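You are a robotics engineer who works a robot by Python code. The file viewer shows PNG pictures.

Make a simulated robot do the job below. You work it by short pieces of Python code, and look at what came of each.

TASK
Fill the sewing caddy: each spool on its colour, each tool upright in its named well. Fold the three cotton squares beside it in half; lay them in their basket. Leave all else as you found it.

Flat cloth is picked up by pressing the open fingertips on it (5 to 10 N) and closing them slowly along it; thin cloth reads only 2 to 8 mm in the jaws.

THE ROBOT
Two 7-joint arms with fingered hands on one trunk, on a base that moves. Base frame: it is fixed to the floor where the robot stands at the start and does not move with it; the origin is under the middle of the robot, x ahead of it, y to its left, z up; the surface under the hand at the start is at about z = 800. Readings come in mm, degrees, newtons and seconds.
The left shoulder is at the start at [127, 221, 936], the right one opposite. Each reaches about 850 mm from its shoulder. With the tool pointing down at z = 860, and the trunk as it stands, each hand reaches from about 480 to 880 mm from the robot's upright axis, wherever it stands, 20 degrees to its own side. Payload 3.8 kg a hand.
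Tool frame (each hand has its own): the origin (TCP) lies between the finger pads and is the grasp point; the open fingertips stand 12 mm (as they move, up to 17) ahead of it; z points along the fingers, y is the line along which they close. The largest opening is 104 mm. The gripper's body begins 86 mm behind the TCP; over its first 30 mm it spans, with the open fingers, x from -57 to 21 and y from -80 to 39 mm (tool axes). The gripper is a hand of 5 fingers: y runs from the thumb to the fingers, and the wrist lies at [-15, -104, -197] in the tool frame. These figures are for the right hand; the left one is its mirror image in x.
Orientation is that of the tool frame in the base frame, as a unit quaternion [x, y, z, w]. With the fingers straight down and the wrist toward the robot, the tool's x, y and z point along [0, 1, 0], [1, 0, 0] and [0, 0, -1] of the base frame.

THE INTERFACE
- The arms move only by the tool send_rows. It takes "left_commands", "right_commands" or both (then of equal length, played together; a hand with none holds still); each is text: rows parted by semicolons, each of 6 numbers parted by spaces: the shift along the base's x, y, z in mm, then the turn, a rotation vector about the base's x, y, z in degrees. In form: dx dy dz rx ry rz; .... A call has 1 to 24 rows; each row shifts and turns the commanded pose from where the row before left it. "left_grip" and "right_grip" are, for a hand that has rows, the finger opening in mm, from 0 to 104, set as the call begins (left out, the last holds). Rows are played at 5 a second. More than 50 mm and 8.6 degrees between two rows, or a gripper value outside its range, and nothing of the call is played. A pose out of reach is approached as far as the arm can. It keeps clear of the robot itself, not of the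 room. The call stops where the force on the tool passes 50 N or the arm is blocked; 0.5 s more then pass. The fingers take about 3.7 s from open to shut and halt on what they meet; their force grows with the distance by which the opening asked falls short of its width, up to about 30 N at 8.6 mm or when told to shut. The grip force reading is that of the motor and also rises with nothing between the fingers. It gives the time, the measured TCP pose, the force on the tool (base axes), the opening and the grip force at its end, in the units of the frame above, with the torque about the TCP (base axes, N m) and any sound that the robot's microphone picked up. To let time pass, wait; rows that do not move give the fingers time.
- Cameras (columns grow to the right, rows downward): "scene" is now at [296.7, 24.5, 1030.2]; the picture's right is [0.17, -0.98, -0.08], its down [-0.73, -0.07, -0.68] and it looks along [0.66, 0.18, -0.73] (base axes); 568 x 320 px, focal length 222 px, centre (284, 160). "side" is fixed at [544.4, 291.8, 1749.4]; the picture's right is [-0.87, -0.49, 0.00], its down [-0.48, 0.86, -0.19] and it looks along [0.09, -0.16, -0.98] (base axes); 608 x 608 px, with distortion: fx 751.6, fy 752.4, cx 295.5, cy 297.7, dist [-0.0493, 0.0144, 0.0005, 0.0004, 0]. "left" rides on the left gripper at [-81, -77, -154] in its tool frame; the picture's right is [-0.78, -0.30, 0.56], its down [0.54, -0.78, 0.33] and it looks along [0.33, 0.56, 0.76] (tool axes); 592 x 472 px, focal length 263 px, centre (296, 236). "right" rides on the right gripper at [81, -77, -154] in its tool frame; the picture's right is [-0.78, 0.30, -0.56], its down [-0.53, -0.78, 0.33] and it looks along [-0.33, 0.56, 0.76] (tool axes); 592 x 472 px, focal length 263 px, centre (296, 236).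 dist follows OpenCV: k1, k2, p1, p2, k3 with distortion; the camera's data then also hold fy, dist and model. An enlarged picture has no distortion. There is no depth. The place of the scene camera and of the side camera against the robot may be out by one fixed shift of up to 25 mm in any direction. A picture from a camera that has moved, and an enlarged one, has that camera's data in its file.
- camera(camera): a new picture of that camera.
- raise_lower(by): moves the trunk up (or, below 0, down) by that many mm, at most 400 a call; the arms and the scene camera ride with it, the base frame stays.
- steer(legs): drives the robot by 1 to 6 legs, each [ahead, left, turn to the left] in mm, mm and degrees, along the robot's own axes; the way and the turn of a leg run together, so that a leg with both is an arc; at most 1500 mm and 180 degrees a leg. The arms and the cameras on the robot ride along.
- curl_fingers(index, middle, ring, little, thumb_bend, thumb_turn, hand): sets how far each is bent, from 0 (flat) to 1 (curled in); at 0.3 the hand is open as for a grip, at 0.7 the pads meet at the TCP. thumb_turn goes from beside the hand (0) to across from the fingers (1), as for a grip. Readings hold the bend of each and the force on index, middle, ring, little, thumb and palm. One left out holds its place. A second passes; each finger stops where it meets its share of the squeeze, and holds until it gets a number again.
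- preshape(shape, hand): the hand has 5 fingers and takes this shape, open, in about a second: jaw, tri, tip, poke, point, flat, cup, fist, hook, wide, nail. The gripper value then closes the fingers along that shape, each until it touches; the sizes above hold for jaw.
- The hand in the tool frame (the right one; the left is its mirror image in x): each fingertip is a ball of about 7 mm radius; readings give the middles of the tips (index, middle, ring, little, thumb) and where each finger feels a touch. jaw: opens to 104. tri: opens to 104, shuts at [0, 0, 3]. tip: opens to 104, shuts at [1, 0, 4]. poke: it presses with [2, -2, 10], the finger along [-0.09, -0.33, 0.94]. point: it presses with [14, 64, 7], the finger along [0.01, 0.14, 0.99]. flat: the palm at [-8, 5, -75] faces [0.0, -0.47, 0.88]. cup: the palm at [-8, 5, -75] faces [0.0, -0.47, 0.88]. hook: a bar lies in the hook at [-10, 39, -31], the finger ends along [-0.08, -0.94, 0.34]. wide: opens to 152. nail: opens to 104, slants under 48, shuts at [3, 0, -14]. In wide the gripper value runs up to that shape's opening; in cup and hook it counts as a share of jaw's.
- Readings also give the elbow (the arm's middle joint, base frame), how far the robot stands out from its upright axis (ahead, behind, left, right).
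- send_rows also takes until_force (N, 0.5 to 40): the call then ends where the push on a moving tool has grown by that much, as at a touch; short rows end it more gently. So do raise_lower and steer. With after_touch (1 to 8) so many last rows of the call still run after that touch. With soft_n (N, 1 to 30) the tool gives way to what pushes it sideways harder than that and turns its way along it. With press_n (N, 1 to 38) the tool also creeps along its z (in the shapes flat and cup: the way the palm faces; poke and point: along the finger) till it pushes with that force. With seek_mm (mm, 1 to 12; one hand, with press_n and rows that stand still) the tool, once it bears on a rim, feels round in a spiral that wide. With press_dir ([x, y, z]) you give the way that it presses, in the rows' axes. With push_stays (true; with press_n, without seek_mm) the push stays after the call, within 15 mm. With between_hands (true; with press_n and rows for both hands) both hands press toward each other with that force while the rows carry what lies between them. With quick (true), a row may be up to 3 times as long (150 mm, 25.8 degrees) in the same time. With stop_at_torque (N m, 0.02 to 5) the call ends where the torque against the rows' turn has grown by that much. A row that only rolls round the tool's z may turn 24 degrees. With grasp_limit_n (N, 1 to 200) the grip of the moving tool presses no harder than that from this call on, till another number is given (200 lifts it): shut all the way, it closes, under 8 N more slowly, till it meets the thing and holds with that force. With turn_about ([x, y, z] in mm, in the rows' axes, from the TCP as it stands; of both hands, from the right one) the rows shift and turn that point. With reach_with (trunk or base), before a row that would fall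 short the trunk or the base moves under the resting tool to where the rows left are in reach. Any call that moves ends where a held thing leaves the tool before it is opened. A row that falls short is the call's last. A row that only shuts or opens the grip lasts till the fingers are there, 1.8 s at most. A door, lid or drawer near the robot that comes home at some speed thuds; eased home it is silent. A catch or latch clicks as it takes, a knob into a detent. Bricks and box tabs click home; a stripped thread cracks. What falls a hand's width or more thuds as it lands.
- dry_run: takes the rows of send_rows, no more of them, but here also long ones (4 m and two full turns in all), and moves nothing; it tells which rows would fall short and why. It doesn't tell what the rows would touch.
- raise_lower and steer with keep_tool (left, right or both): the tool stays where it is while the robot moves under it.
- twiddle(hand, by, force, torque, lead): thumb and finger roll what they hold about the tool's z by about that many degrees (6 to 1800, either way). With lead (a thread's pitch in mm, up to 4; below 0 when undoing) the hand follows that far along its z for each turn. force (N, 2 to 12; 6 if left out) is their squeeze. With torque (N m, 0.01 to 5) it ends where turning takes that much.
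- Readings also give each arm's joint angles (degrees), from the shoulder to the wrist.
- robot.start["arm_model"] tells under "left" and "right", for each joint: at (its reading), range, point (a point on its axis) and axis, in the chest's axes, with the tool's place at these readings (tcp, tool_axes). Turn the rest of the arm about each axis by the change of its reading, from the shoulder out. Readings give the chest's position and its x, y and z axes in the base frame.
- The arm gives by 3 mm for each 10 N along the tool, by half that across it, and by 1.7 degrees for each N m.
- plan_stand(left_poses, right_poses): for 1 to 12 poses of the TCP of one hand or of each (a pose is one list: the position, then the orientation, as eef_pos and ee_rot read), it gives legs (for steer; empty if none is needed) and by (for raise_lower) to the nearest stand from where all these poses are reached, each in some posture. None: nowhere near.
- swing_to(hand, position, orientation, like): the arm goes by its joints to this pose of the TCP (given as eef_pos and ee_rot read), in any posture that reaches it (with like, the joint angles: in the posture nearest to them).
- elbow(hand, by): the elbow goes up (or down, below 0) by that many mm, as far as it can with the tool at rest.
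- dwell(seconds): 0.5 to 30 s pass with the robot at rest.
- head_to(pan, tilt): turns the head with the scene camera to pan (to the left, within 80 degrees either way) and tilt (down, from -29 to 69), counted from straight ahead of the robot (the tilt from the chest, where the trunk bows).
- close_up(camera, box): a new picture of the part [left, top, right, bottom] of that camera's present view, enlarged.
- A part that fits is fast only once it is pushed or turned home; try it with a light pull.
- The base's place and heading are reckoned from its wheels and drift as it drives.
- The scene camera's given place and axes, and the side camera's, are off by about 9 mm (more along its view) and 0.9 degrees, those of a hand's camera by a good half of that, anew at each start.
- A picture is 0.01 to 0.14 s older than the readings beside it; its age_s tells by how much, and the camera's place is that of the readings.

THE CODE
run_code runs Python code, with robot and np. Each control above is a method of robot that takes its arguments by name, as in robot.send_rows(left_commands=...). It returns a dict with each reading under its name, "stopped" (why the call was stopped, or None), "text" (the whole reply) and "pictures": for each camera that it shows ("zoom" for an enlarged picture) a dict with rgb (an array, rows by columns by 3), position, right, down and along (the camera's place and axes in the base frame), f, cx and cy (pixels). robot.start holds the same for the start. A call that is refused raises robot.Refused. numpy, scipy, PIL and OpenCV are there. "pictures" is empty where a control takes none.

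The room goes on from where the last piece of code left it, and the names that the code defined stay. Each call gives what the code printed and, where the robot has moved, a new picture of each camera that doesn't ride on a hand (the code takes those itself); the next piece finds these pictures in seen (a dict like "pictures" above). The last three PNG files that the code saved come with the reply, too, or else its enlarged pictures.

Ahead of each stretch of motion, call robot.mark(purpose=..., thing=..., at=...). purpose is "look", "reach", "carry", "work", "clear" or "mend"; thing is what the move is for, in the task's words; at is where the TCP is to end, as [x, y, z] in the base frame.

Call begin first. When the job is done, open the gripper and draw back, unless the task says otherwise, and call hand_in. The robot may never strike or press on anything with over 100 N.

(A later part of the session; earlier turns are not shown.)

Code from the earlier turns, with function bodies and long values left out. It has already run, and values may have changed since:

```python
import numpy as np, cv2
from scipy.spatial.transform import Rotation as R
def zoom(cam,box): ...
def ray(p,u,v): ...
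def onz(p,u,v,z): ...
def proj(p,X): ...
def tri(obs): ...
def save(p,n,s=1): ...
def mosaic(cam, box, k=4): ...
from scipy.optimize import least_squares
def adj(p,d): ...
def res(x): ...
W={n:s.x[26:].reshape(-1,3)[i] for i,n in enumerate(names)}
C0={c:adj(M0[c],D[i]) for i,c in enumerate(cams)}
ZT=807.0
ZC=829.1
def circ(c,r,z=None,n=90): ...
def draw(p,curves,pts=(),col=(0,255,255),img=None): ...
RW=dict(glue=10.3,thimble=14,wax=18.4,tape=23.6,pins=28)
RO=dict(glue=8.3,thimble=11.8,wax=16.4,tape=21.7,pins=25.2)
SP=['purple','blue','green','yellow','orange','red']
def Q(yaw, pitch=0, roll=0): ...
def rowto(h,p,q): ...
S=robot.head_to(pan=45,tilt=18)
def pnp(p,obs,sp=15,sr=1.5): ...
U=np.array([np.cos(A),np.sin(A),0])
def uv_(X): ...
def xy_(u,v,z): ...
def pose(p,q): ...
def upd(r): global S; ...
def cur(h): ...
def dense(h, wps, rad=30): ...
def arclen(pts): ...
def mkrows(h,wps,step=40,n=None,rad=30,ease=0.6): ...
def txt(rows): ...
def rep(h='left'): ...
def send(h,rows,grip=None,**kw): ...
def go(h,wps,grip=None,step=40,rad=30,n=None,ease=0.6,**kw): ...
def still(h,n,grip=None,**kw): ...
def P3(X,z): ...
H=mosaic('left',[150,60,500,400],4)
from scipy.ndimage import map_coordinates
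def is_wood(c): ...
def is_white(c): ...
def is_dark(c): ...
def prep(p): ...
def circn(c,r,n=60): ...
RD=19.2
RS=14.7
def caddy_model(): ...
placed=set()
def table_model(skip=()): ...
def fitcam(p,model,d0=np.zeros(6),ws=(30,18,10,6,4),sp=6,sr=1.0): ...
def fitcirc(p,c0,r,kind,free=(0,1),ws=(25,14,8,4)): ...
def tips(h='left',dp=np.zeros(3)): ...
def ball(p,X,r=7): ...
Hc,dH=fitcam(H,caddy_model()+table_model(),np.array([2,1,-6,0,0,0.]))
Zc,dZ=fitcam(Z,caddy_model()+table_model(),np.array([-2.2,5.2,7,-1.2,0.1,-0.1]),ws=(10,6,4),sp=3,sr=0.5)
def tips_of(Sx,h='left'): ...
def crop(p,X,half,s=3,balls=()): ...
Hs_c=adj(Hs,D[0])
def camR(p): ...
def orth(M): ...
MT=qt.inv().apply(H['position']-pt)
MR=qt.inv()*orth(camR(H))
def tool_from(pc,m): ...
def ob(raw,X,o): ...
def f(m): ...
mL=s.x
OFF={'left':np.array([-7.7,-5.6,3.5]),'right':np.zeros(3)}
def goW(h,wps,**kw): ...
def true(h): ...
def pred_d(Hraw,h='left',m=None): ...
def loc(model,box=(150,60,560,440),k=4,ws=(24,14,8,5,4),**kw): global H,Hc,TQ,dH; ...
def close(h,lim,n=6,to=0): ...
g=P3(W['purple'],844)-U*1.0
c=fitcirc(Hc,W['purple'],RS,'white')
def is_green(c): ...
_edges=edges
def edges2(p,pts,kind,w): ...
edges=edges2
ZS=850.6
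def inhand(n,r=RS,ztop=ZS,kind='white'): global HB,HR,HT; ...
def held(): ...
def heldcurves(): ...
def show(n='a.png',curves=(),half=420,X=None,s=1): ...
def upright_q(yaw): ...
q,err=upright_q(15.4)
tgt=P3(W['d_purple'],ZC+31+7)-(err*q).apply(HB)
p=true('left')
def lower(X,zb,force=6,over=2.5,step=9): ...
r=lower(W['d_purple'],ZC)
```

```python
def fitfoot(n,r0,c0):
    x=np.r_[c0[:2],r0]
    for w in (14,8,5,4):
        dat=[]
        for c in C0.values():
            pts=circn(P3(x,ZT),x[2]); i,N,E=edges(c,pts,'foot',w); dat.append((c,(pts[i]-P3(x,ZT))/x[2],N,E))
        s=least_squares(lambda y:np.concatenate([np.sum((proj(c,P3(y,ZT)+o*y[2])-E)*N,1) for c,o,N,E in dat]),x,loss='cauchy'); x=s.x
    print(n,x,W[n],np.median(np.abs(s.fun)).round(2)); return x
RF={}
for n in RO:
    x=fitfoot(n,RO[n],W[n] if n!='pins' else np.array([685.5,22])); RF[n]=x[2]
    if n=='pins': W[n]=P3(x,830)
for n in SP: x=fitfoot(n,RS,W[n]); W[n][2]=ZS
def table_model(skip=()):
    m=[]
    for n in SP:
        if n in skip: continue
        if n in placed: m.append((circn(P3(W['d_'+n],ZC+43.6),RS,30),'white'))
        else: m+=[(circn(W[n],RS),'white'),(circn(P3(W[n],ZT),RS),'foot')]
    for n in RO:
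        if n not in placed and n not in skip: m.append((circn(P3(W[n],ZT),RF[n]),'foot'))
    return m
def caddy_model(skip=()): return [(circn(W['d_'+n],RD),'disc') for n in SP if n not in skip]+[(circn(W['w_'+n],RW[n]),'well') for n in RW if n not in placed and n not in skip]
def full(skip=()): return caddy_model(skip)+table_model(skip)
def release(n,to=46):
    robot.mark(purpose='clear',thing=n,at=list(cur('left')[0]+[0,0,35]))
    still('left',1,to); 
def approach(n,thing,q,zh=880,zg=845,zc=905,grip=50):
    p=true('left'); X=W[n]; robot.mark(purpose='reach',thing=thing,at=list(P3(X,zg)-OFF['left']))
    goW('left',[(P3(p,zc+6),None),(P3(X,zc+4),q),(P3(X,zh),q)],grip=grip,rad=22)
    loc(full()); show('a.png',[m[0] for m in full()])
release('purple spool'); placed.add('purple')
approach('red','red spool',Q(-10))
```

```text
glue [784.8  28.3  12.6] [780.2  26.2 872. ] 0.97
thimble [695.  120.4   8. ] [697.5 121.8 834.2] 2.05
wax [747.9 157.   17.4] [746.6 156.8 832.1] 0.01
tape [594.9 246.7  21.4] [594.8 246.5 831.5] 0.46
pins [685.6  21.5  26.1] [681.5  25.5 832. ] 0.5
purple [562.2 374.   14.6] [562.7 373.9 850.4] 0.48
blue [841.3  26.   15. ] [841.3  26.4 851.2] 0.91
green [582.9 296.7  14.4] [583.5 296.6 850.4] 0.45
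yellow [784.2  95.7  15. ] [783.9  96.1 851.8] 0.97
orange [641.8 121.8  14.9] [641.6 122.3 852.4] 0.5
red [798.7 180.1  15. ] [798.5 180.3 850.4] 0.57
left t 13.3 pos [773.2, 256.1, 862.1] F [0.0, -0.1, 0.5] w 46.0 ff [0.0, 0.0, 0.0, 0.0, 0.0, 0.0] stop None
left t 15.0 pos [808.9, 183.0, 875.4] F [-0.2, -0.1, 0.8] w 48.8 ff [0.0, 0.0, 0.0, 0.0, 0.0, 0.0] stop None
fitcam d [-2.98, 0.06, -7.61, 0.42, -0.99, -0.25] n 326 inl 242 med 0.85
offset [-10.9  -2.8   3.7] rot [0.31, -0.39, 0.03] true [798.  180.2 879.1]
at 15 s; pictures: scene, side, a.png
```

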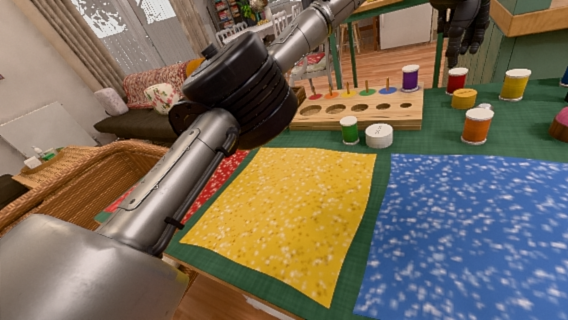

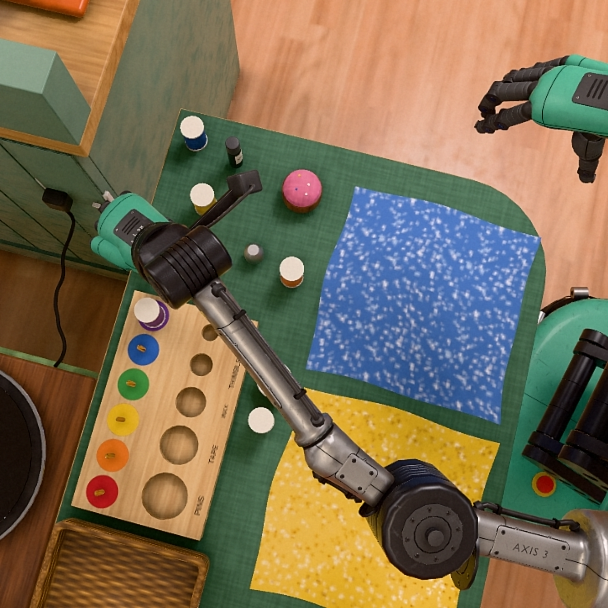

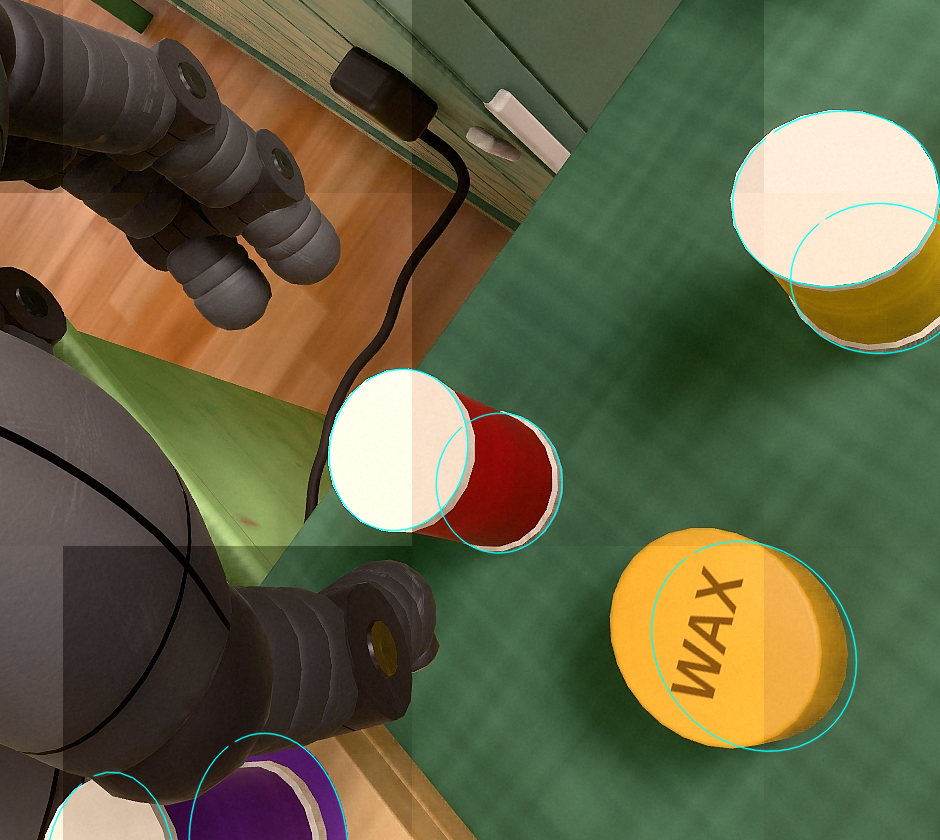

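```python
RF.update(glue=8.2,thimble=11.6,wax=16.0,pins=25.6)
def table_model(skip=()):
    m=[]
    for n in SP:
        if n in skip: continue
        if n in placed: m.append((circn(P3(W['d_'+n],ZC+43.6),RS,30),'white'))
        else: m+=[(circn(W[n],RS),'white'),(circn(P3(W[n],ZT),RS),'foot')]
    for n in ('wax','tape','pins'):
        if n not in placed and n not in skip: m.append((circn(P3(W[n],ZT),RF[n]),'foot'))
    return m
def snap(box=(150,60,560,440),k=4):
    # picture with the camera pose from the readings and the last offset
    global H,Hc,TQ
    H=mosaic('left',box,k); Hc=adj(H,pred_d(H)); TQ=cur('left')[1]
def grab(n,q,zg=845,lim=14,grip=46,back=0.5):
    g=P3(W[n],zg)-q.apply([0,back,0]); p=true('left')
    goW('left',[(P3(g,(p[2]+zg)/2+6),q),(g,q)],grip=grip,step=22,rad=8); close('left',lim,1); print(S['left_fingertips'])
def carry(n,thing,X,zb,yaw=15.4,zc=None,qf=None,via=()):
    q,err=upright_q(yaw) if qf is None else qf; tgt=P3(X,zb)-(err*q).apply(HB); p=true('left')
    zc=(ZC+43.6+12+HB[2]) if zc is None else zc
    robot.mark(purpose='carry',thing=thing,at=list(tgt-OFF['left']-[0,0,zb-(ZC if n in SP else ZC-12)]))
    goW('left',[(P3(p,zc+8),None)]+list(via)+[(P3(tgt,zc+6),q),(tgt,q)],rad=25)
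    loc(full(skip=[n])); print('held',held(),'target',X); show('b.png',heldcurves()+[m[0] for m in full(skip=[n])])
grab('red',Q(-10))
loc(full(skip=['red'])); inhand('red'); show('a.png',heldcurves())
carry('red','red spool',W['d_red'],ZC+31+7,via=[(xy_(755,120,932),Q(5))])
```

```text
left t 15.9 pos [809.0, 184.2, 841.5] F [-0.3, -0.1, 0.6] w 46.6 ff [0.1, 0.0, 0.0, 0.0, 0.1, 0.0] stop None
left t 17.8 pos [809.0, 183.9, 842.0] F [-0.5, -0.5, 0.8] w 23.3 ff [2.9, 4.5, 0.0, 0.1, 7.3, 0.0] stop None
[[-8.0, 18.4, 3.5], [8.7, 16.1, 3.9], [25.2, -7.1, -59.4], [36.1, -7.7, -65.1], [-0.3, -21.6, 3.2]]
fitcam d [-2.65, 0.16, -6.76, 0.38, -0.95, -0.29] n 221 inl 158 med 0.93
offset [-10.7  -2.6   4.5] rot [0.33, -0.32, 0.02] true [798.3 181.3 846.5]
fitcirc [797.  180.1 850.6] n 55 inl 47 med 0.41
fitcirc [796.  179.7 807. ] n 28 inl 27 med 0.25
top [-1.4 -1.1 -4.2] bottom [-2.2 -2.2 39.4] lean [ 0.9  0.4 43.6]
left t 20.9 pos [715.9, 466.0, 901.9] F [-0.2, 0.1, 0.2] w 20.9 ff [4.8, 7.1, 0.1, 0.0, 12.2, 0.0] stop None
fitcam d [2.47, 2.47, -4.24, -0.15, 1.1, -0.2] n 312 inl 260 med 0.54
offset [-8.2 -5.9  3.8] rot [-0.53, 1.57, 0.19] true [707.7 460.1 905.7]
held (array([707.1, 458.4, 909.8]), array([705.6, 457.6, 866.2])) target [704.7 462.1 829.1]
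at 21 s; pictures: scene, side, a.png, b.png
```

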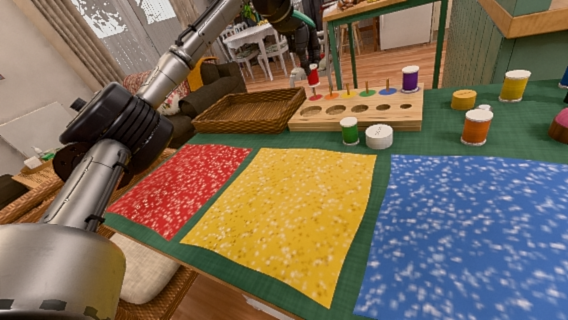

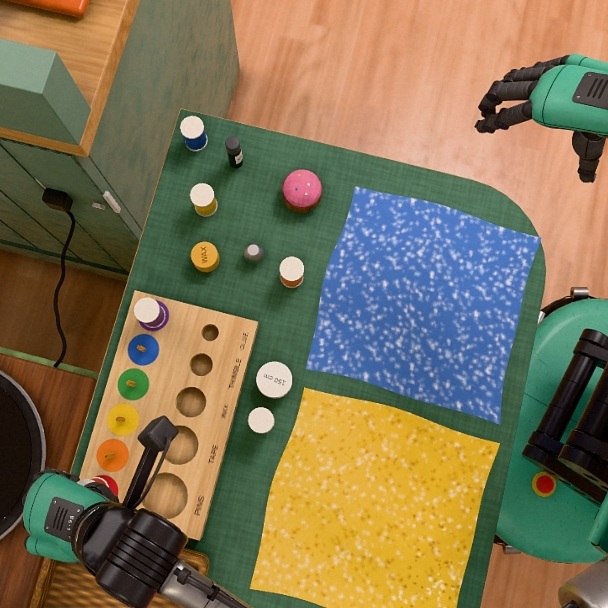

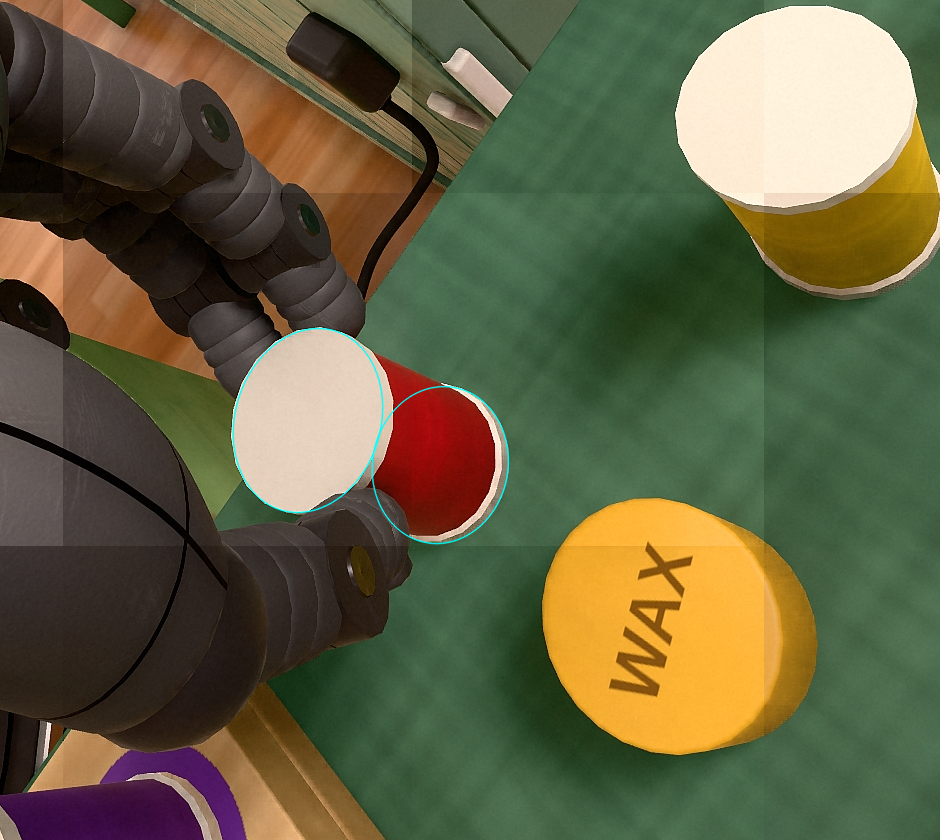

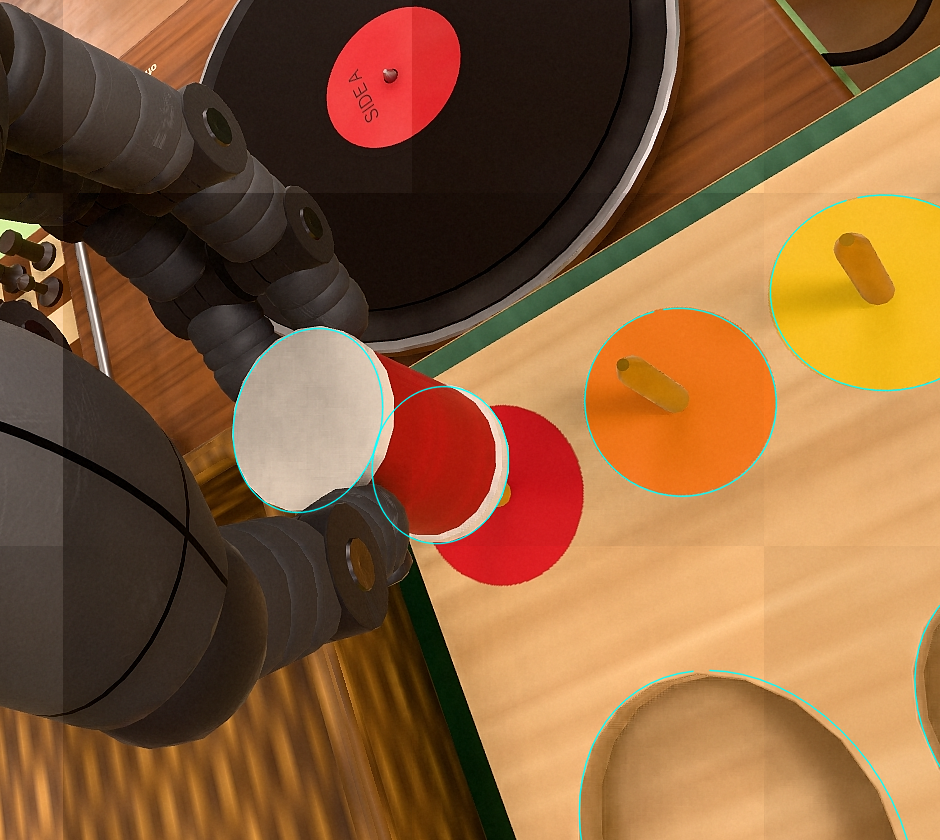

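```python
views=[C0['side'],C0['left'],C0['right'],C0['scene'],Zc,Hs_c]
def fitmulti(key,r0,kind,vs):
    x=np.r_[W[key][:2],r0]
    for w in (6,4,3):
        dat=[]
        for c in vs:
            pts=circn(P3(x,ZC),x[2]); i,N,E=edges(c,pts,kind,w); dat.append((c,(pts[i]-P3(x,ZC))/x[2],N,E))
        s=least_squares(lambda y:np.concatenate([np.sum((proj(c,P3(y,ZC)+o*y[2])-E)*N,1) for c,o,N,E in dat]),x,loss='cauchy'); x=s.x
    print(key,np.round(x,2).tolist(),np.round(uv_(P3(x,ZC))[:2],2).tolist(),np.median(np.abs(s.fun)).round(2)); return x
for n in RW:
    x=fitmulti('w_'+n,RW[n],'well',views[:5]); W['w_'+n]=P3(x,ZC); RW[n]=x[2]
rs=[]
for n in SP:
    x=fitmulti('d_'+n,RD,'disc',views[:5]); W['d_'+n]=P3(x,ZC); rs.append(x[2])
RD=np.median(rs)
W['cFL']=onz(C0['side'],57,1250,ZC); print(uv_(W['cFL']))
def rect(n=40):
    c=[P3(W[k],ZC) for k in('cNR','cFR','cFL','cNL')]; t=np.linspace(0.04,0.96,n)[:,None]
    return np.vstack([c[i]+(c[(i+1)%4]-c[i])*t for i in range(4)])
def edges3(p,pts,kind,w):
    if kind!='rim': return edges2(p,pts,kind,w)
    i,N,E=_edges(p,pts,'any',w); im=prep(p)
    a=E-N*5; ci=np.stack([map_coordinates(im[...,k],[a[:,1],a[:,0]],order=1,mode='nearest') for k in range(3)],-1)
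    a=E+N*4; co=np.stack([map_coordinates(im[...,k],[a[:,1],a[:,0]],order=1,mode='nearest') for k in range(3)],-1)
    m=is_wood(ci)&~is_dark(co)&~is_white(co)&(ci.sum(1)>co.sum(1)+40)
    return i[m],N[m],E[m]
edges=edges3
def caddy_model(skip=()): return [(circn(W['d_'+n],RD),'disc') for n in SP]+[(circn(W['w_'+n],RW[n]),'well') for n in RW if n not in placed]+[(rect(),'rim')]
def refit(model,sr=0.1,ws=(16,10,6,4)):
    global Hc,dH,TQ
    Hc,dH=fitcam(H,model,pred_d(H),ws=ws,sp=3,sr=sr)
    p,TQ=tool_from(Hc,mL); OFF['left']=p-cur('left')[0]
    print('offset',OFF['left'],'rot',np.round(np.degrees((TQ*cur('left')[1].inv()).as_rotvec()),2).tolist(),'true',p)
for sr in (0.4,0.03,0.1):
    refit(full(skip=['red']),sr); print(held(),W['d_red'])
save(draw(Hc,heldcurves()+[m[0] for m in full(skip=['red'])]),'a.png')
```

```text
w_glue [691.17, 236.37, 10.42] [729.13, 44.34] 0.46
w_thimble [680.41, 275.29, 13.84] [729.09, 84.72] 0.49
w_wax [668.08, 320.0, 18.29] [729.07, 131.09] 0.5
w_tape [654.2, 370.51, 23.13] [729.1, 183.48] 0.47
w_pins [637.92, 429.44, 27.04] [729.05, 244.62] 0.48
d_purple [762.51, 253.07, 19.08] [802.33, 41.49] 0.48
d_blue [750.97, 294.83, 19.15] [802.3, 84.82] 0.48
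d_green [739.41, 336.62, 19.11] [802.25, 128.18] 0.02
d_yellow [727.8, 378.59, 19.37] [802.21, 171.73] 0.02
d_orange [716.31, 420.27, 19.22] [802.2, 214.96] 0.02
d_red [704.74, 462.15, 19.13] [802.17, 258.41] 0.02
[833.4 282.8 829.1]
fitcam d [-2.08, 0.84, -6.09, 0.27, -0.09, -0.13] n 396 inl 373 med 0.51
offset [-9.9 -6.4  3.6] rot [-0.11, 0.37, 0.26] true [706.  459.6 905.5]
(array([705.3, 457.9, 909.6]), array([704.7, 457.4, 866. ])) [704.7 462.2 829.1]
fitcam d [-2.34, 0.43, -6.18, 0.38, -0.16, -0.12] n 398 inl 362 med 0.5
offset [-10.   -6.6   3.7] rot [-0.0, 0.31, 0.26] true [705.9 459.4 905.6]
(array([705.2, 457.7, 909.7]), array([704.6, 457.3, 866.1])) [704.7 462.2 829.1]
fitcam d [-2.22, 0.54, -6.14, 0.35, -0.13, -0.12] n 396 inl 369 med 0.5
offset [-10.   -6.5   3.7] rot [-0.03, 0.34, 0.26] true [705.9 459.5 905.6]
(array([705.2, 457.8, 909.7]), array([704.7, 457.4, 866.1])) [704.7 462.2 829.1]
at 21 s; pictures: a.png
```

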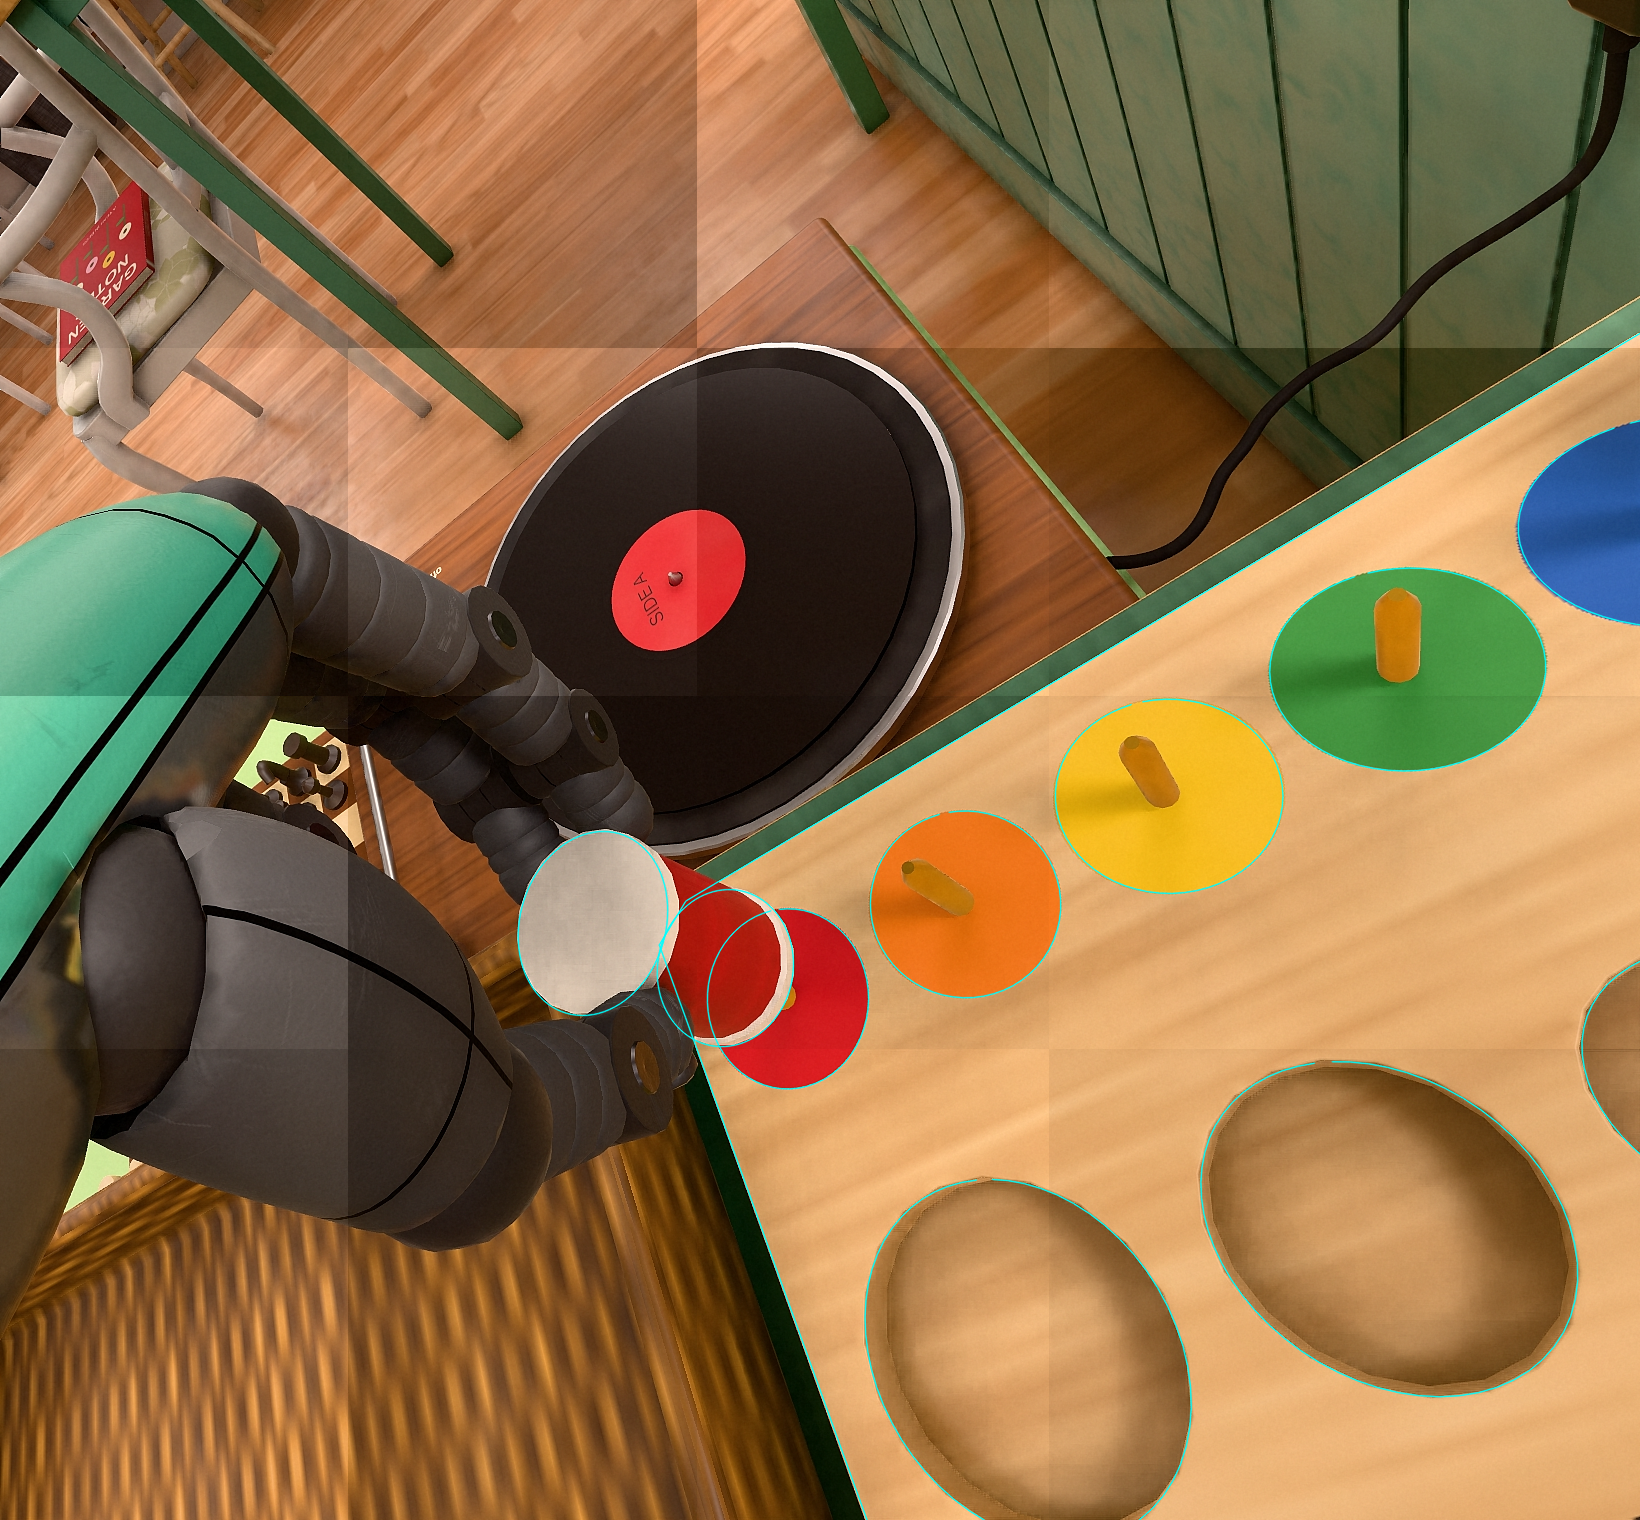

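```python
def seat(n,X,zb):
    r=lower(X,zb); loc(full(skip=[n])); t,b=held(); print('seated?',t,b); show('c.png',heldcurves())
    return b[2]<zb+1.8
ok=seat('red',W['d_red'],ZC)
if ok:
    release('red spool'); placed.add('red')
    approach('green','green spool',Q(15.4))
```

```text
left t 23.0 pos [715.1, 470.8, 865.0] F [0.3, 0.3, 4.5] w 20.9 ff [5.6, 8.8, 0.0, 0.1, 13.3, 0.0] stop None
corr [0.1 4.8 0. ] bottom now [703.9 462.2 829.2]
fitcam d [-2.76, 0.24, -5.86, 0.42, -0.26, -0.13] n 351 inl 317 med 0.52
offset [-10.   -6.8   4.6] rot [0.04, 0.23, 0.26] true [705.1 464.  869.6]
seated? [704.3 462.3 873.7] [704.  461.9 830.1]
left t 25.5 pos [715.6, 470.7, 864.7] F [0.2, -0.1, 0.2] w 46.2 ff [0.0, 0.0, 0.1, 0.1, 0.0, 0.1] stop None
left t 27.6 pos [593.6, 303.6, 873.1] F [0.0, -0.6, 0.3] w 49.1 ff [0.0, 0.1, 0.0, 0.0, 0.0, 0.0] stop None
fitcam d [-0.39, 1.96, -5.68, 0.61, -0.37, 0.04] n 634 inl 540 med 0.48
offset [-7.5 -4.2  5.1] rot [0.27, 0.15, 0.41] true [586.1 299.4 878.2]
at 28 s; pictures: scene, side, c.png, a.png
```

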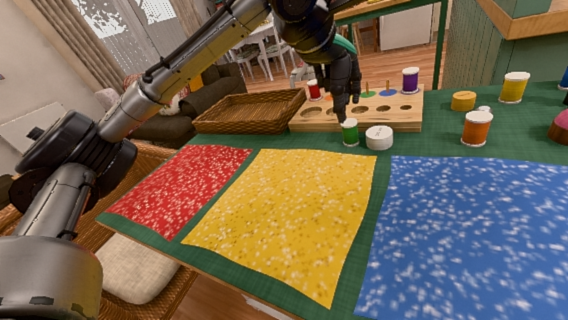

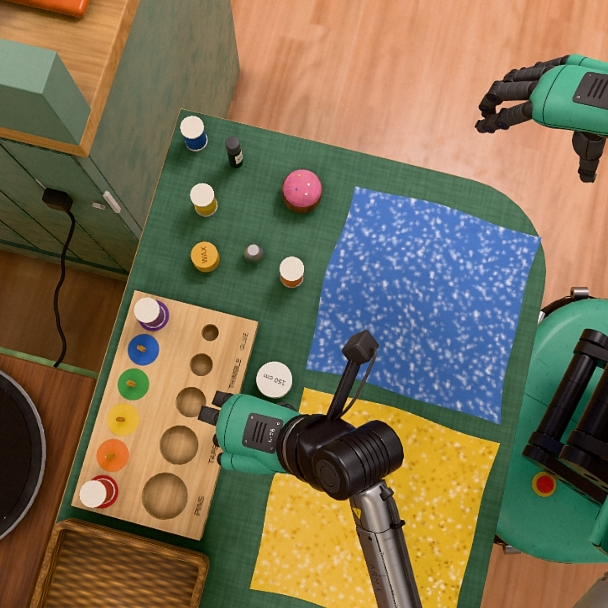

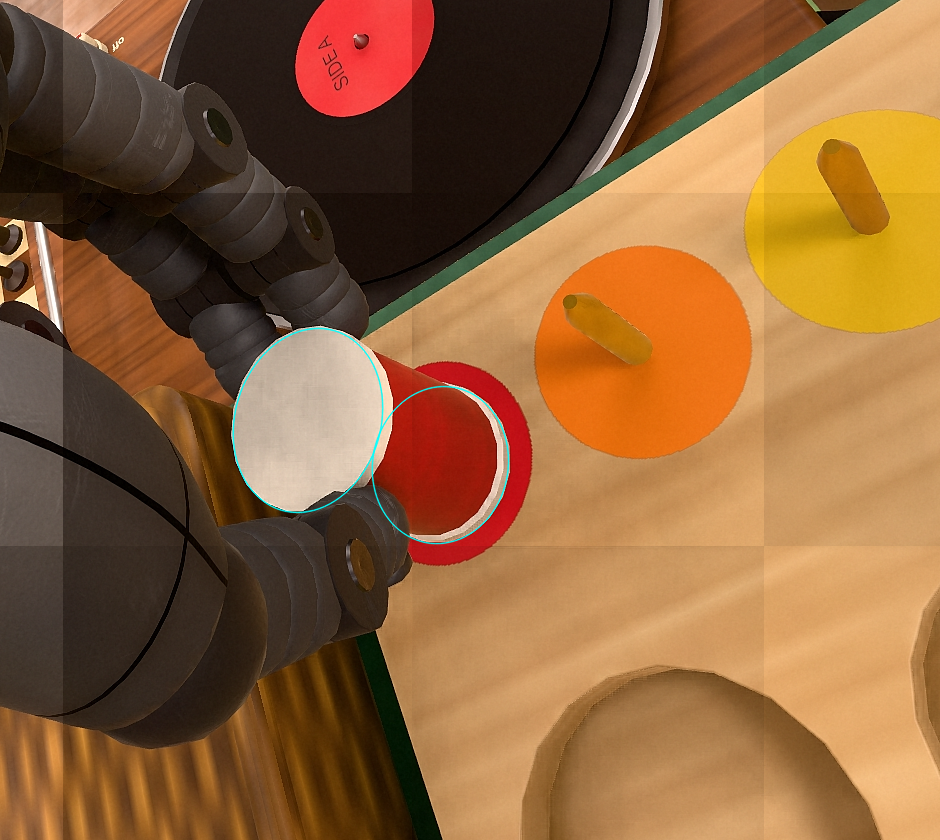

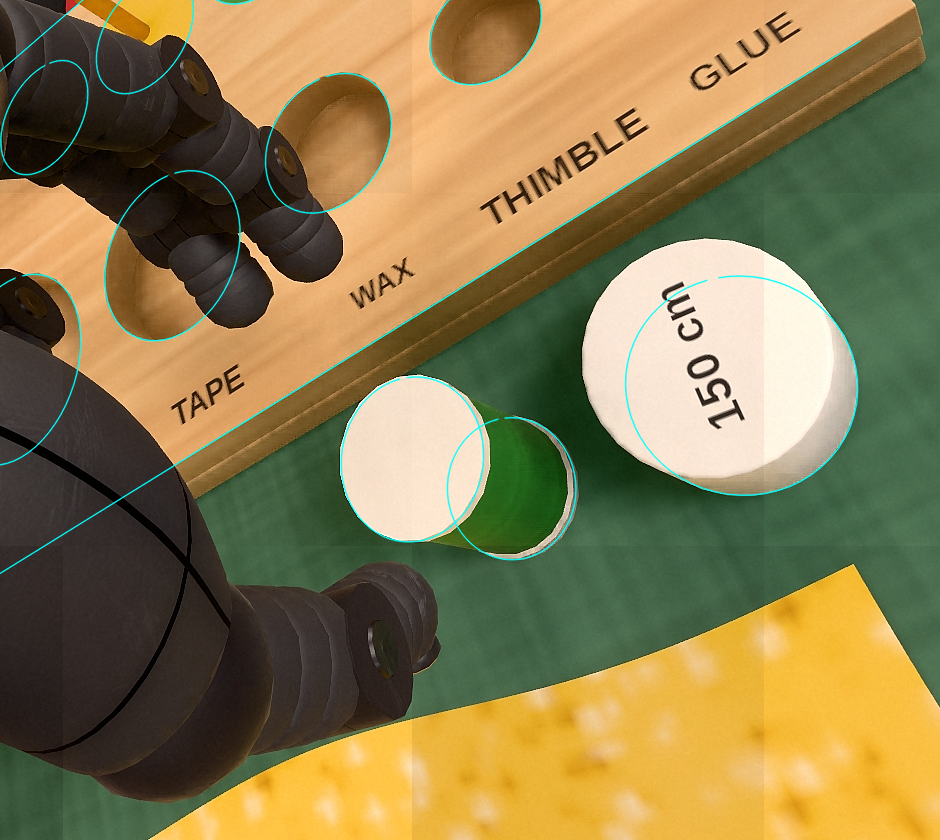

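```python
OL=[(np.array([562,374]),np.array([-7.8,-5.4,4.5])),(np.array([762,253]),np.array([-10.2,-3.5,4.0])),(np.array([798,180]),np.array([-10.8,-2.7,4.1])),(np.array([705,462]),np.array([-10,-6.6,4.1])),(np.array([585,298]),np.array([-7.5,-4.2,5.1]))]
def offat(X):
    A_=np.array([np.r_[1,(p-X[:2])/100] for p,o in OL]); w=np.array([1/(1+np.sum((p-X[:2])**2)/80**2) for p,o in OL])
    B=np.array([o for p,o in OL]); Aw=np.vstack([A_*w[:,None],[[0,0.08,0],[0,0,0.08]]]); return np.linalg.lstsq(Aw,np.vstack([B*w[:,None],np.zeros((2,3))]),rcond=None)[0][0]
def approach(n,thing,q,zh=880,zg=845,zc=905,grip=50,via=()):
    p=true('left'); X=W[n]; o=offat(X); dl=OFF['left']-o; robot.mark(purpose='reach',thing=thing,at=list(P3(X,zg)-o))
    goW('left',[(P3(p,zc+6),None)]+list(via)+[(P3(X,zc+4)+dl,q),(P3(X,zh)+dl,q)],grip=grip,rad=22); OFF['left']=o
    loc(full()); OL.append((X[:2].copy(),OFF['left'].copy())); show('a.png',[m[0] for m in full()])
def carry(n,thing,X,zb,yaw=15.4,zc=None,qf=None,via=()):
    q,err=upright_q(yaw) if qf is None else qf; err=R.from_rotvec(np.radians([0.05,0.25,0.25])); tgt=P3(X,zb)-(err*q).apply(HB); p=true('left')
    zc=(ZC+43.6+12+HB[2]) if zc is None else zc; o=offat(X); dl=OFF['left']-o
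    robot.mark(purpose='carry',thing=thing,at=list(tgt-o-[0,0,zb-(ZC if n in SP else ZC-12)]))
    goW('left',[(P3(p,zc+8),None)]+list(via)+[(P3(tgt,zc+6)+dl,q),(tgt+dl,q)],rad=25); OFF['left']=o
    loc(full(skip=[n])); OL.append((X[:2].copy(),OFF['left'].copy())); print('held',held(),'target',X); show('b.png',heldcurves()+[m[0] for m in full(skip=[n])])
def unmoved(kind='white'):
    t,b=held(); c=fitcirc(Hc,t,HR,kind,ws=(12,6,4)); print('top moved',c-t); return np.linalg.norm(c-t)<1.2
grab('green',Q(15.4))
loc(full(skip=['green'])); inhand('green'); show('a.png',heldcurves())
carry('green','green spool',W['d_green'],ZC+31+7,zc=915)
if unmoved(): ok=seat('green',W['d_green'],ZC)
```

```text
left t 28.5 pos [590.9, 300.5, 840.0] F [0.2, -0.2, 0.3] w 45.5 ff [0.0, 0.0, 0.1, 0.0, 0.0, 0.0] stop None
left t 30.4 pos [590.9, 300.6, 840.2] F [0.2, -0.1, 0.3] w 23.8 ff [3.5, 4.1, 0.0, 0.0, 7.5, 0.0] stop None
[[-9.5, 15.0, 4.6], [8.2, 17.0, 3.6], [25.2, -7.5, -59.0], [36.7, -8.0, -65.2], [-0.6, -22.4, 3.7]]
fitcam d [-0.11, 2.11, -4.88, 0.54, -0.28, 0.03] n 486 inl 455 med 0.47
offset [-7.5 -4.3  5.8] rot [0.14, 0.18, 0.37] true [583.4 296.3 846. ]
fitcirc [581.4 296.4 850.6] n 35 inl 26 med 0.45
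fitcirc [580.9 295.5 807. ] n 28 inl 23 med 0.54
top [ 0.7 -1.9 -4.6] bottom [-0.3 -2.7 39. ] lean [ 0.5  0.9 43.6]
left t 32.5 pos [751.3, 341.5, 902.0] F [0.4, -0.3, 0.1] w 22.2 ff [3.5, 5.0, 0.0, 0.0, 8.7, 0.0] stop None
fitcam d [-2.18, 2.77, -5.76, 0.25, -0.04, -0.07] n 532 inl 447 med 0.54
offset [-9.9 -4.6  3.9] rot [-0.01, 0.42, 0.29] true [741.4 336.9 905.9]
held (array([739.4, 336.9, 910.5]), array([738.9, 336.6, 866.9])) target [739.4 336.6 829.1]
fitcirc [739.6 337.4 910.5] n 50 inl 37 med 0.49
top moved [0.2 0.5 0. ]
left t 34.7 pos [751.9, 341.4, 863.6] F [0.2, -0.2, 4.7] w 22.9 ff [5.0, 5.2, 0.0, 0.1, 9.6, 0.0] stop None
corr [0.5 0.  0. ] bottom now [739.5 336.5 828.5]
fitcam d [-2.77, 2.0, -5.22, 0.4, -0.2, -0.08] n 473 inl 368 med 0.83
offset [-10.1  -4.9   4.9] rot [0.08, 0.16, 0.27] true [741.8 336.5 868.5]
seated? [739.7 336.5 873.1] [739.6 336.4 829.5]
at 35 s; pictures: scene, side, a.png, b.png, c.png
```

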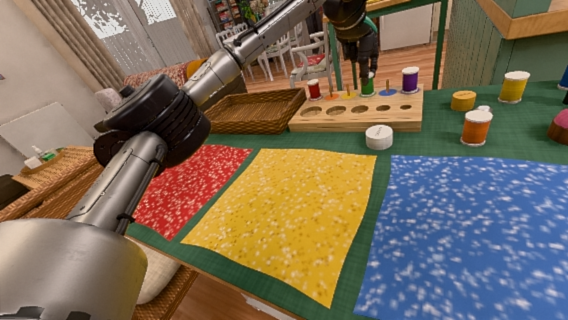

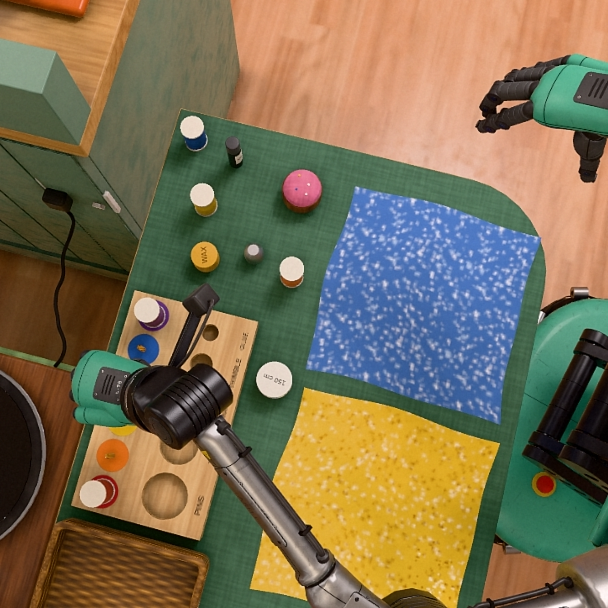

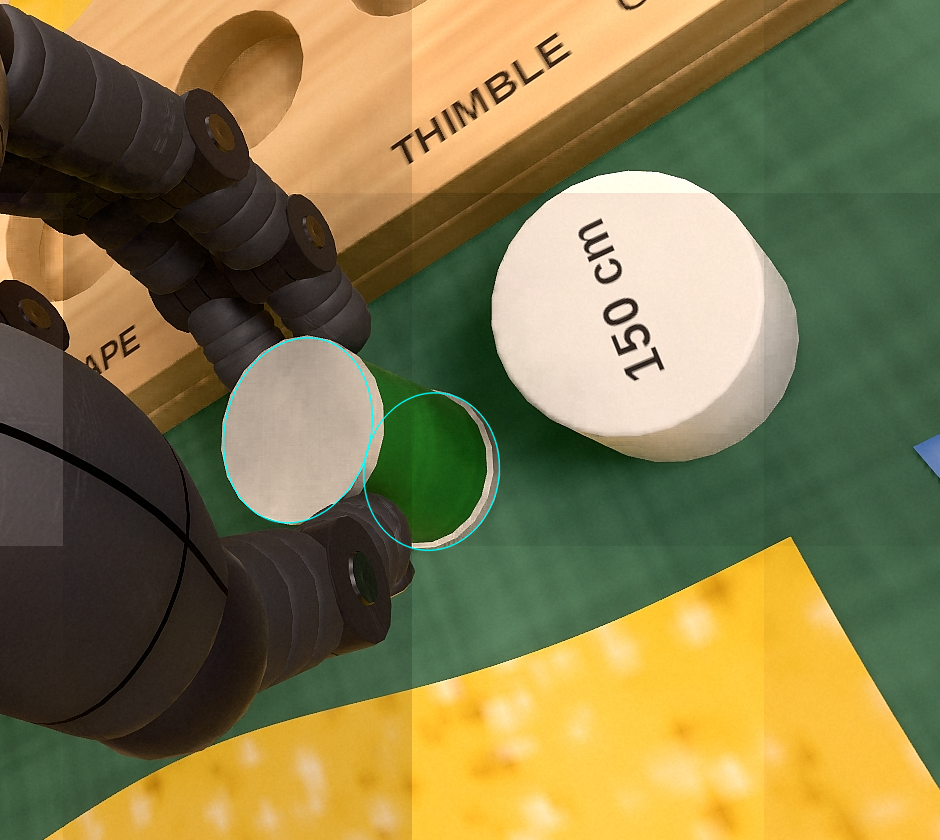

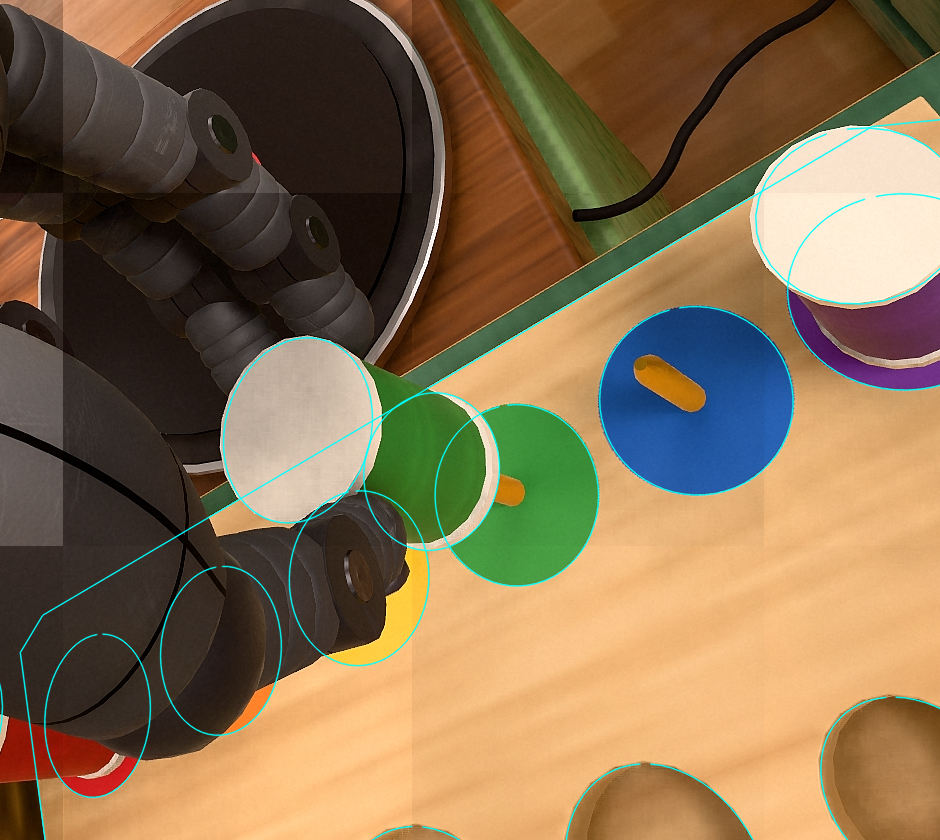

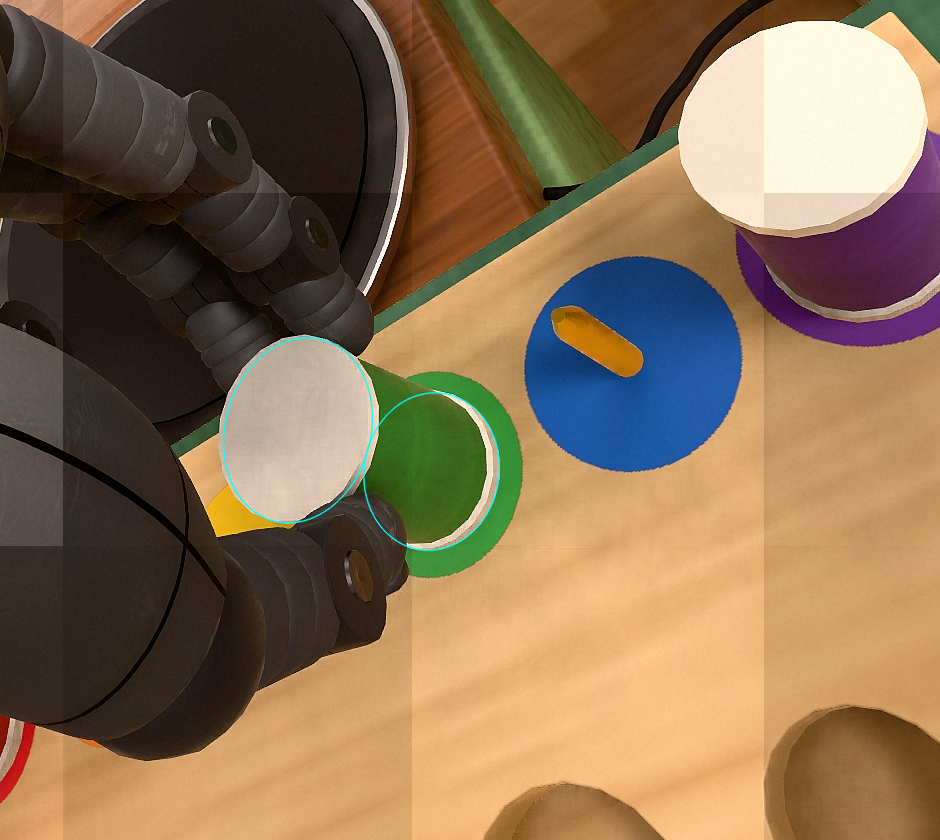

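```python
def table_model(skip=()):
    m=[]
    for n in SP:
        if n in skip or n in placed: continue
        m+=[(circn(W[n],RS),'white'),(circn(P3(W[n],ZT),RS),'foot')]
    for n in ('wax','tape','pins'):
        if n not in placed and n not in skip: m.append((circn(P3(W[n],ZT),RF[n]),'foot'))
    return m
release('green spool'); placed.add('green')
approach('orange','orange spool',Q(15.4))
assert np.linalg.norm((true('left')-W['orange'])[:2])<5
grab('orange',Q(15.4),back=-1.2)
loc(full(skip=['orange'])); inhand('orange'); show('a.png',heldcurves())
carry('orange','orange spool',W['d_orange'],ZC+31+7,via=[(xy_(765,205,925),None)])
if unmoved(): ok=seat('orange',W['d_orange'],ZC)
```

```text
left t 37.2 pos [752.8, 341.2, 863.3] F [0.0, -0.4, 0.5] w 47.1 ff [0.0, 0.1, 0.0, 0.1, 0.0, 0.1] stop None
left t 39.5 pos [648.9, 125.1, 872.3] F [0.3, -0.1, 0.0] w 49.1 ff [0.0, 0.0, 0.1, 0.0, 0.1, 0.1] stop None
fitcam d [-3.23, 5.79, -7.62, 0.56, -0.94, -0.28] n 310 inl 238 med 0.58
offset [-8.2 -0.7  3.6] rot [0.23, -0.41, 0.02] true [640.7 124.4 875.9]
left t 40.4 pos [651.6, 123.5, 841.4] F [0.1, -0.4, 0.6] w 45.8 ff [0.0, 0.0, 0.0, 0.0, 0.1, 0.1] stop None
left t 42.1 pos [651.4, 123.4, 841.7] F [0.1, -0.6, 0.7] w 22.0 ff [7.0, 7.6, 0.1, 0.1, 13.5, 0.1] stop None
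[[-9.5, 17.3, 4.5], [10.2, 18.0, 4.1], [24.8, -6.7, -59.9], [35.9, -8.1, -65.9], [-0.5, -18.3, 3.8]]
fitcam d [-1.09, 7.17, -3.89, -0.11, -0.44, -0.09] n 163 inl 108 med 0.56
offset [-7.7 -0.7  5.7] rot [-0.45, -0.04, 0.25] true [643.7 122.7 847.4]
fitcirc [644.1 123.5 850.6] n 51 inl 44 med 0.49
fitcirc [642.9 122.1 807. ] n 28 inl 25 med 0.25
top [ 0.6  0.7 -3.2] bottom [-0.  -0.6 40.4] lean [ 1.2  1.3 43.6]
left t 45.2 pos [725.7, 425.3, 903.6] F [-0.1, -0.2, 0.4] w 21.3 ff [7.4, 7.3, 0.1, 0.0, 13.2, 0.0] stop None
fitcam d [-1.94, 1.63, -5.8, 0.3, -0.05, -0.1] n 425 inl 395 med 0.5
offset [-9.9 -5.5  3.8] rot [-0.12, 0.46, 0.13] true [715.8 419.8 907.4]
held (array([716.2, 420.5, 910.7]), array([715.9, 420.7, 867. ])) target [716.3 420.3 829.1]
fitcirc [716.5 419.9 910.7] n 33 inl 21 med 0.86
top moved [ 0.3 -0.6  0. ]
left t 47.3 pos [726.0, 425.1, 865.1] F [0.8, 1.7, 4.3] w 21.3 ff [7.6, 8.9, 0.0, 0.0, 13.2, 0.0] stop None
corr [ 0.4 -0.5  0. ] bottom now [716.2 420.5 828.5]
fitcam d [-2.24, 1.12, -5.26, 0.4, -0.13, -0.08] n 387 inl 345 med 0.51
offset [-9.9 -5.8  4.8] rot [-0.0, 0.25, 0.23] true [716.1 419.3 869.9]
seated? [716.5 420.  873.1] [716.5 420.2 829.5]
at 47 s; pictures: scene, side, a.png, b.png, c.png
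```

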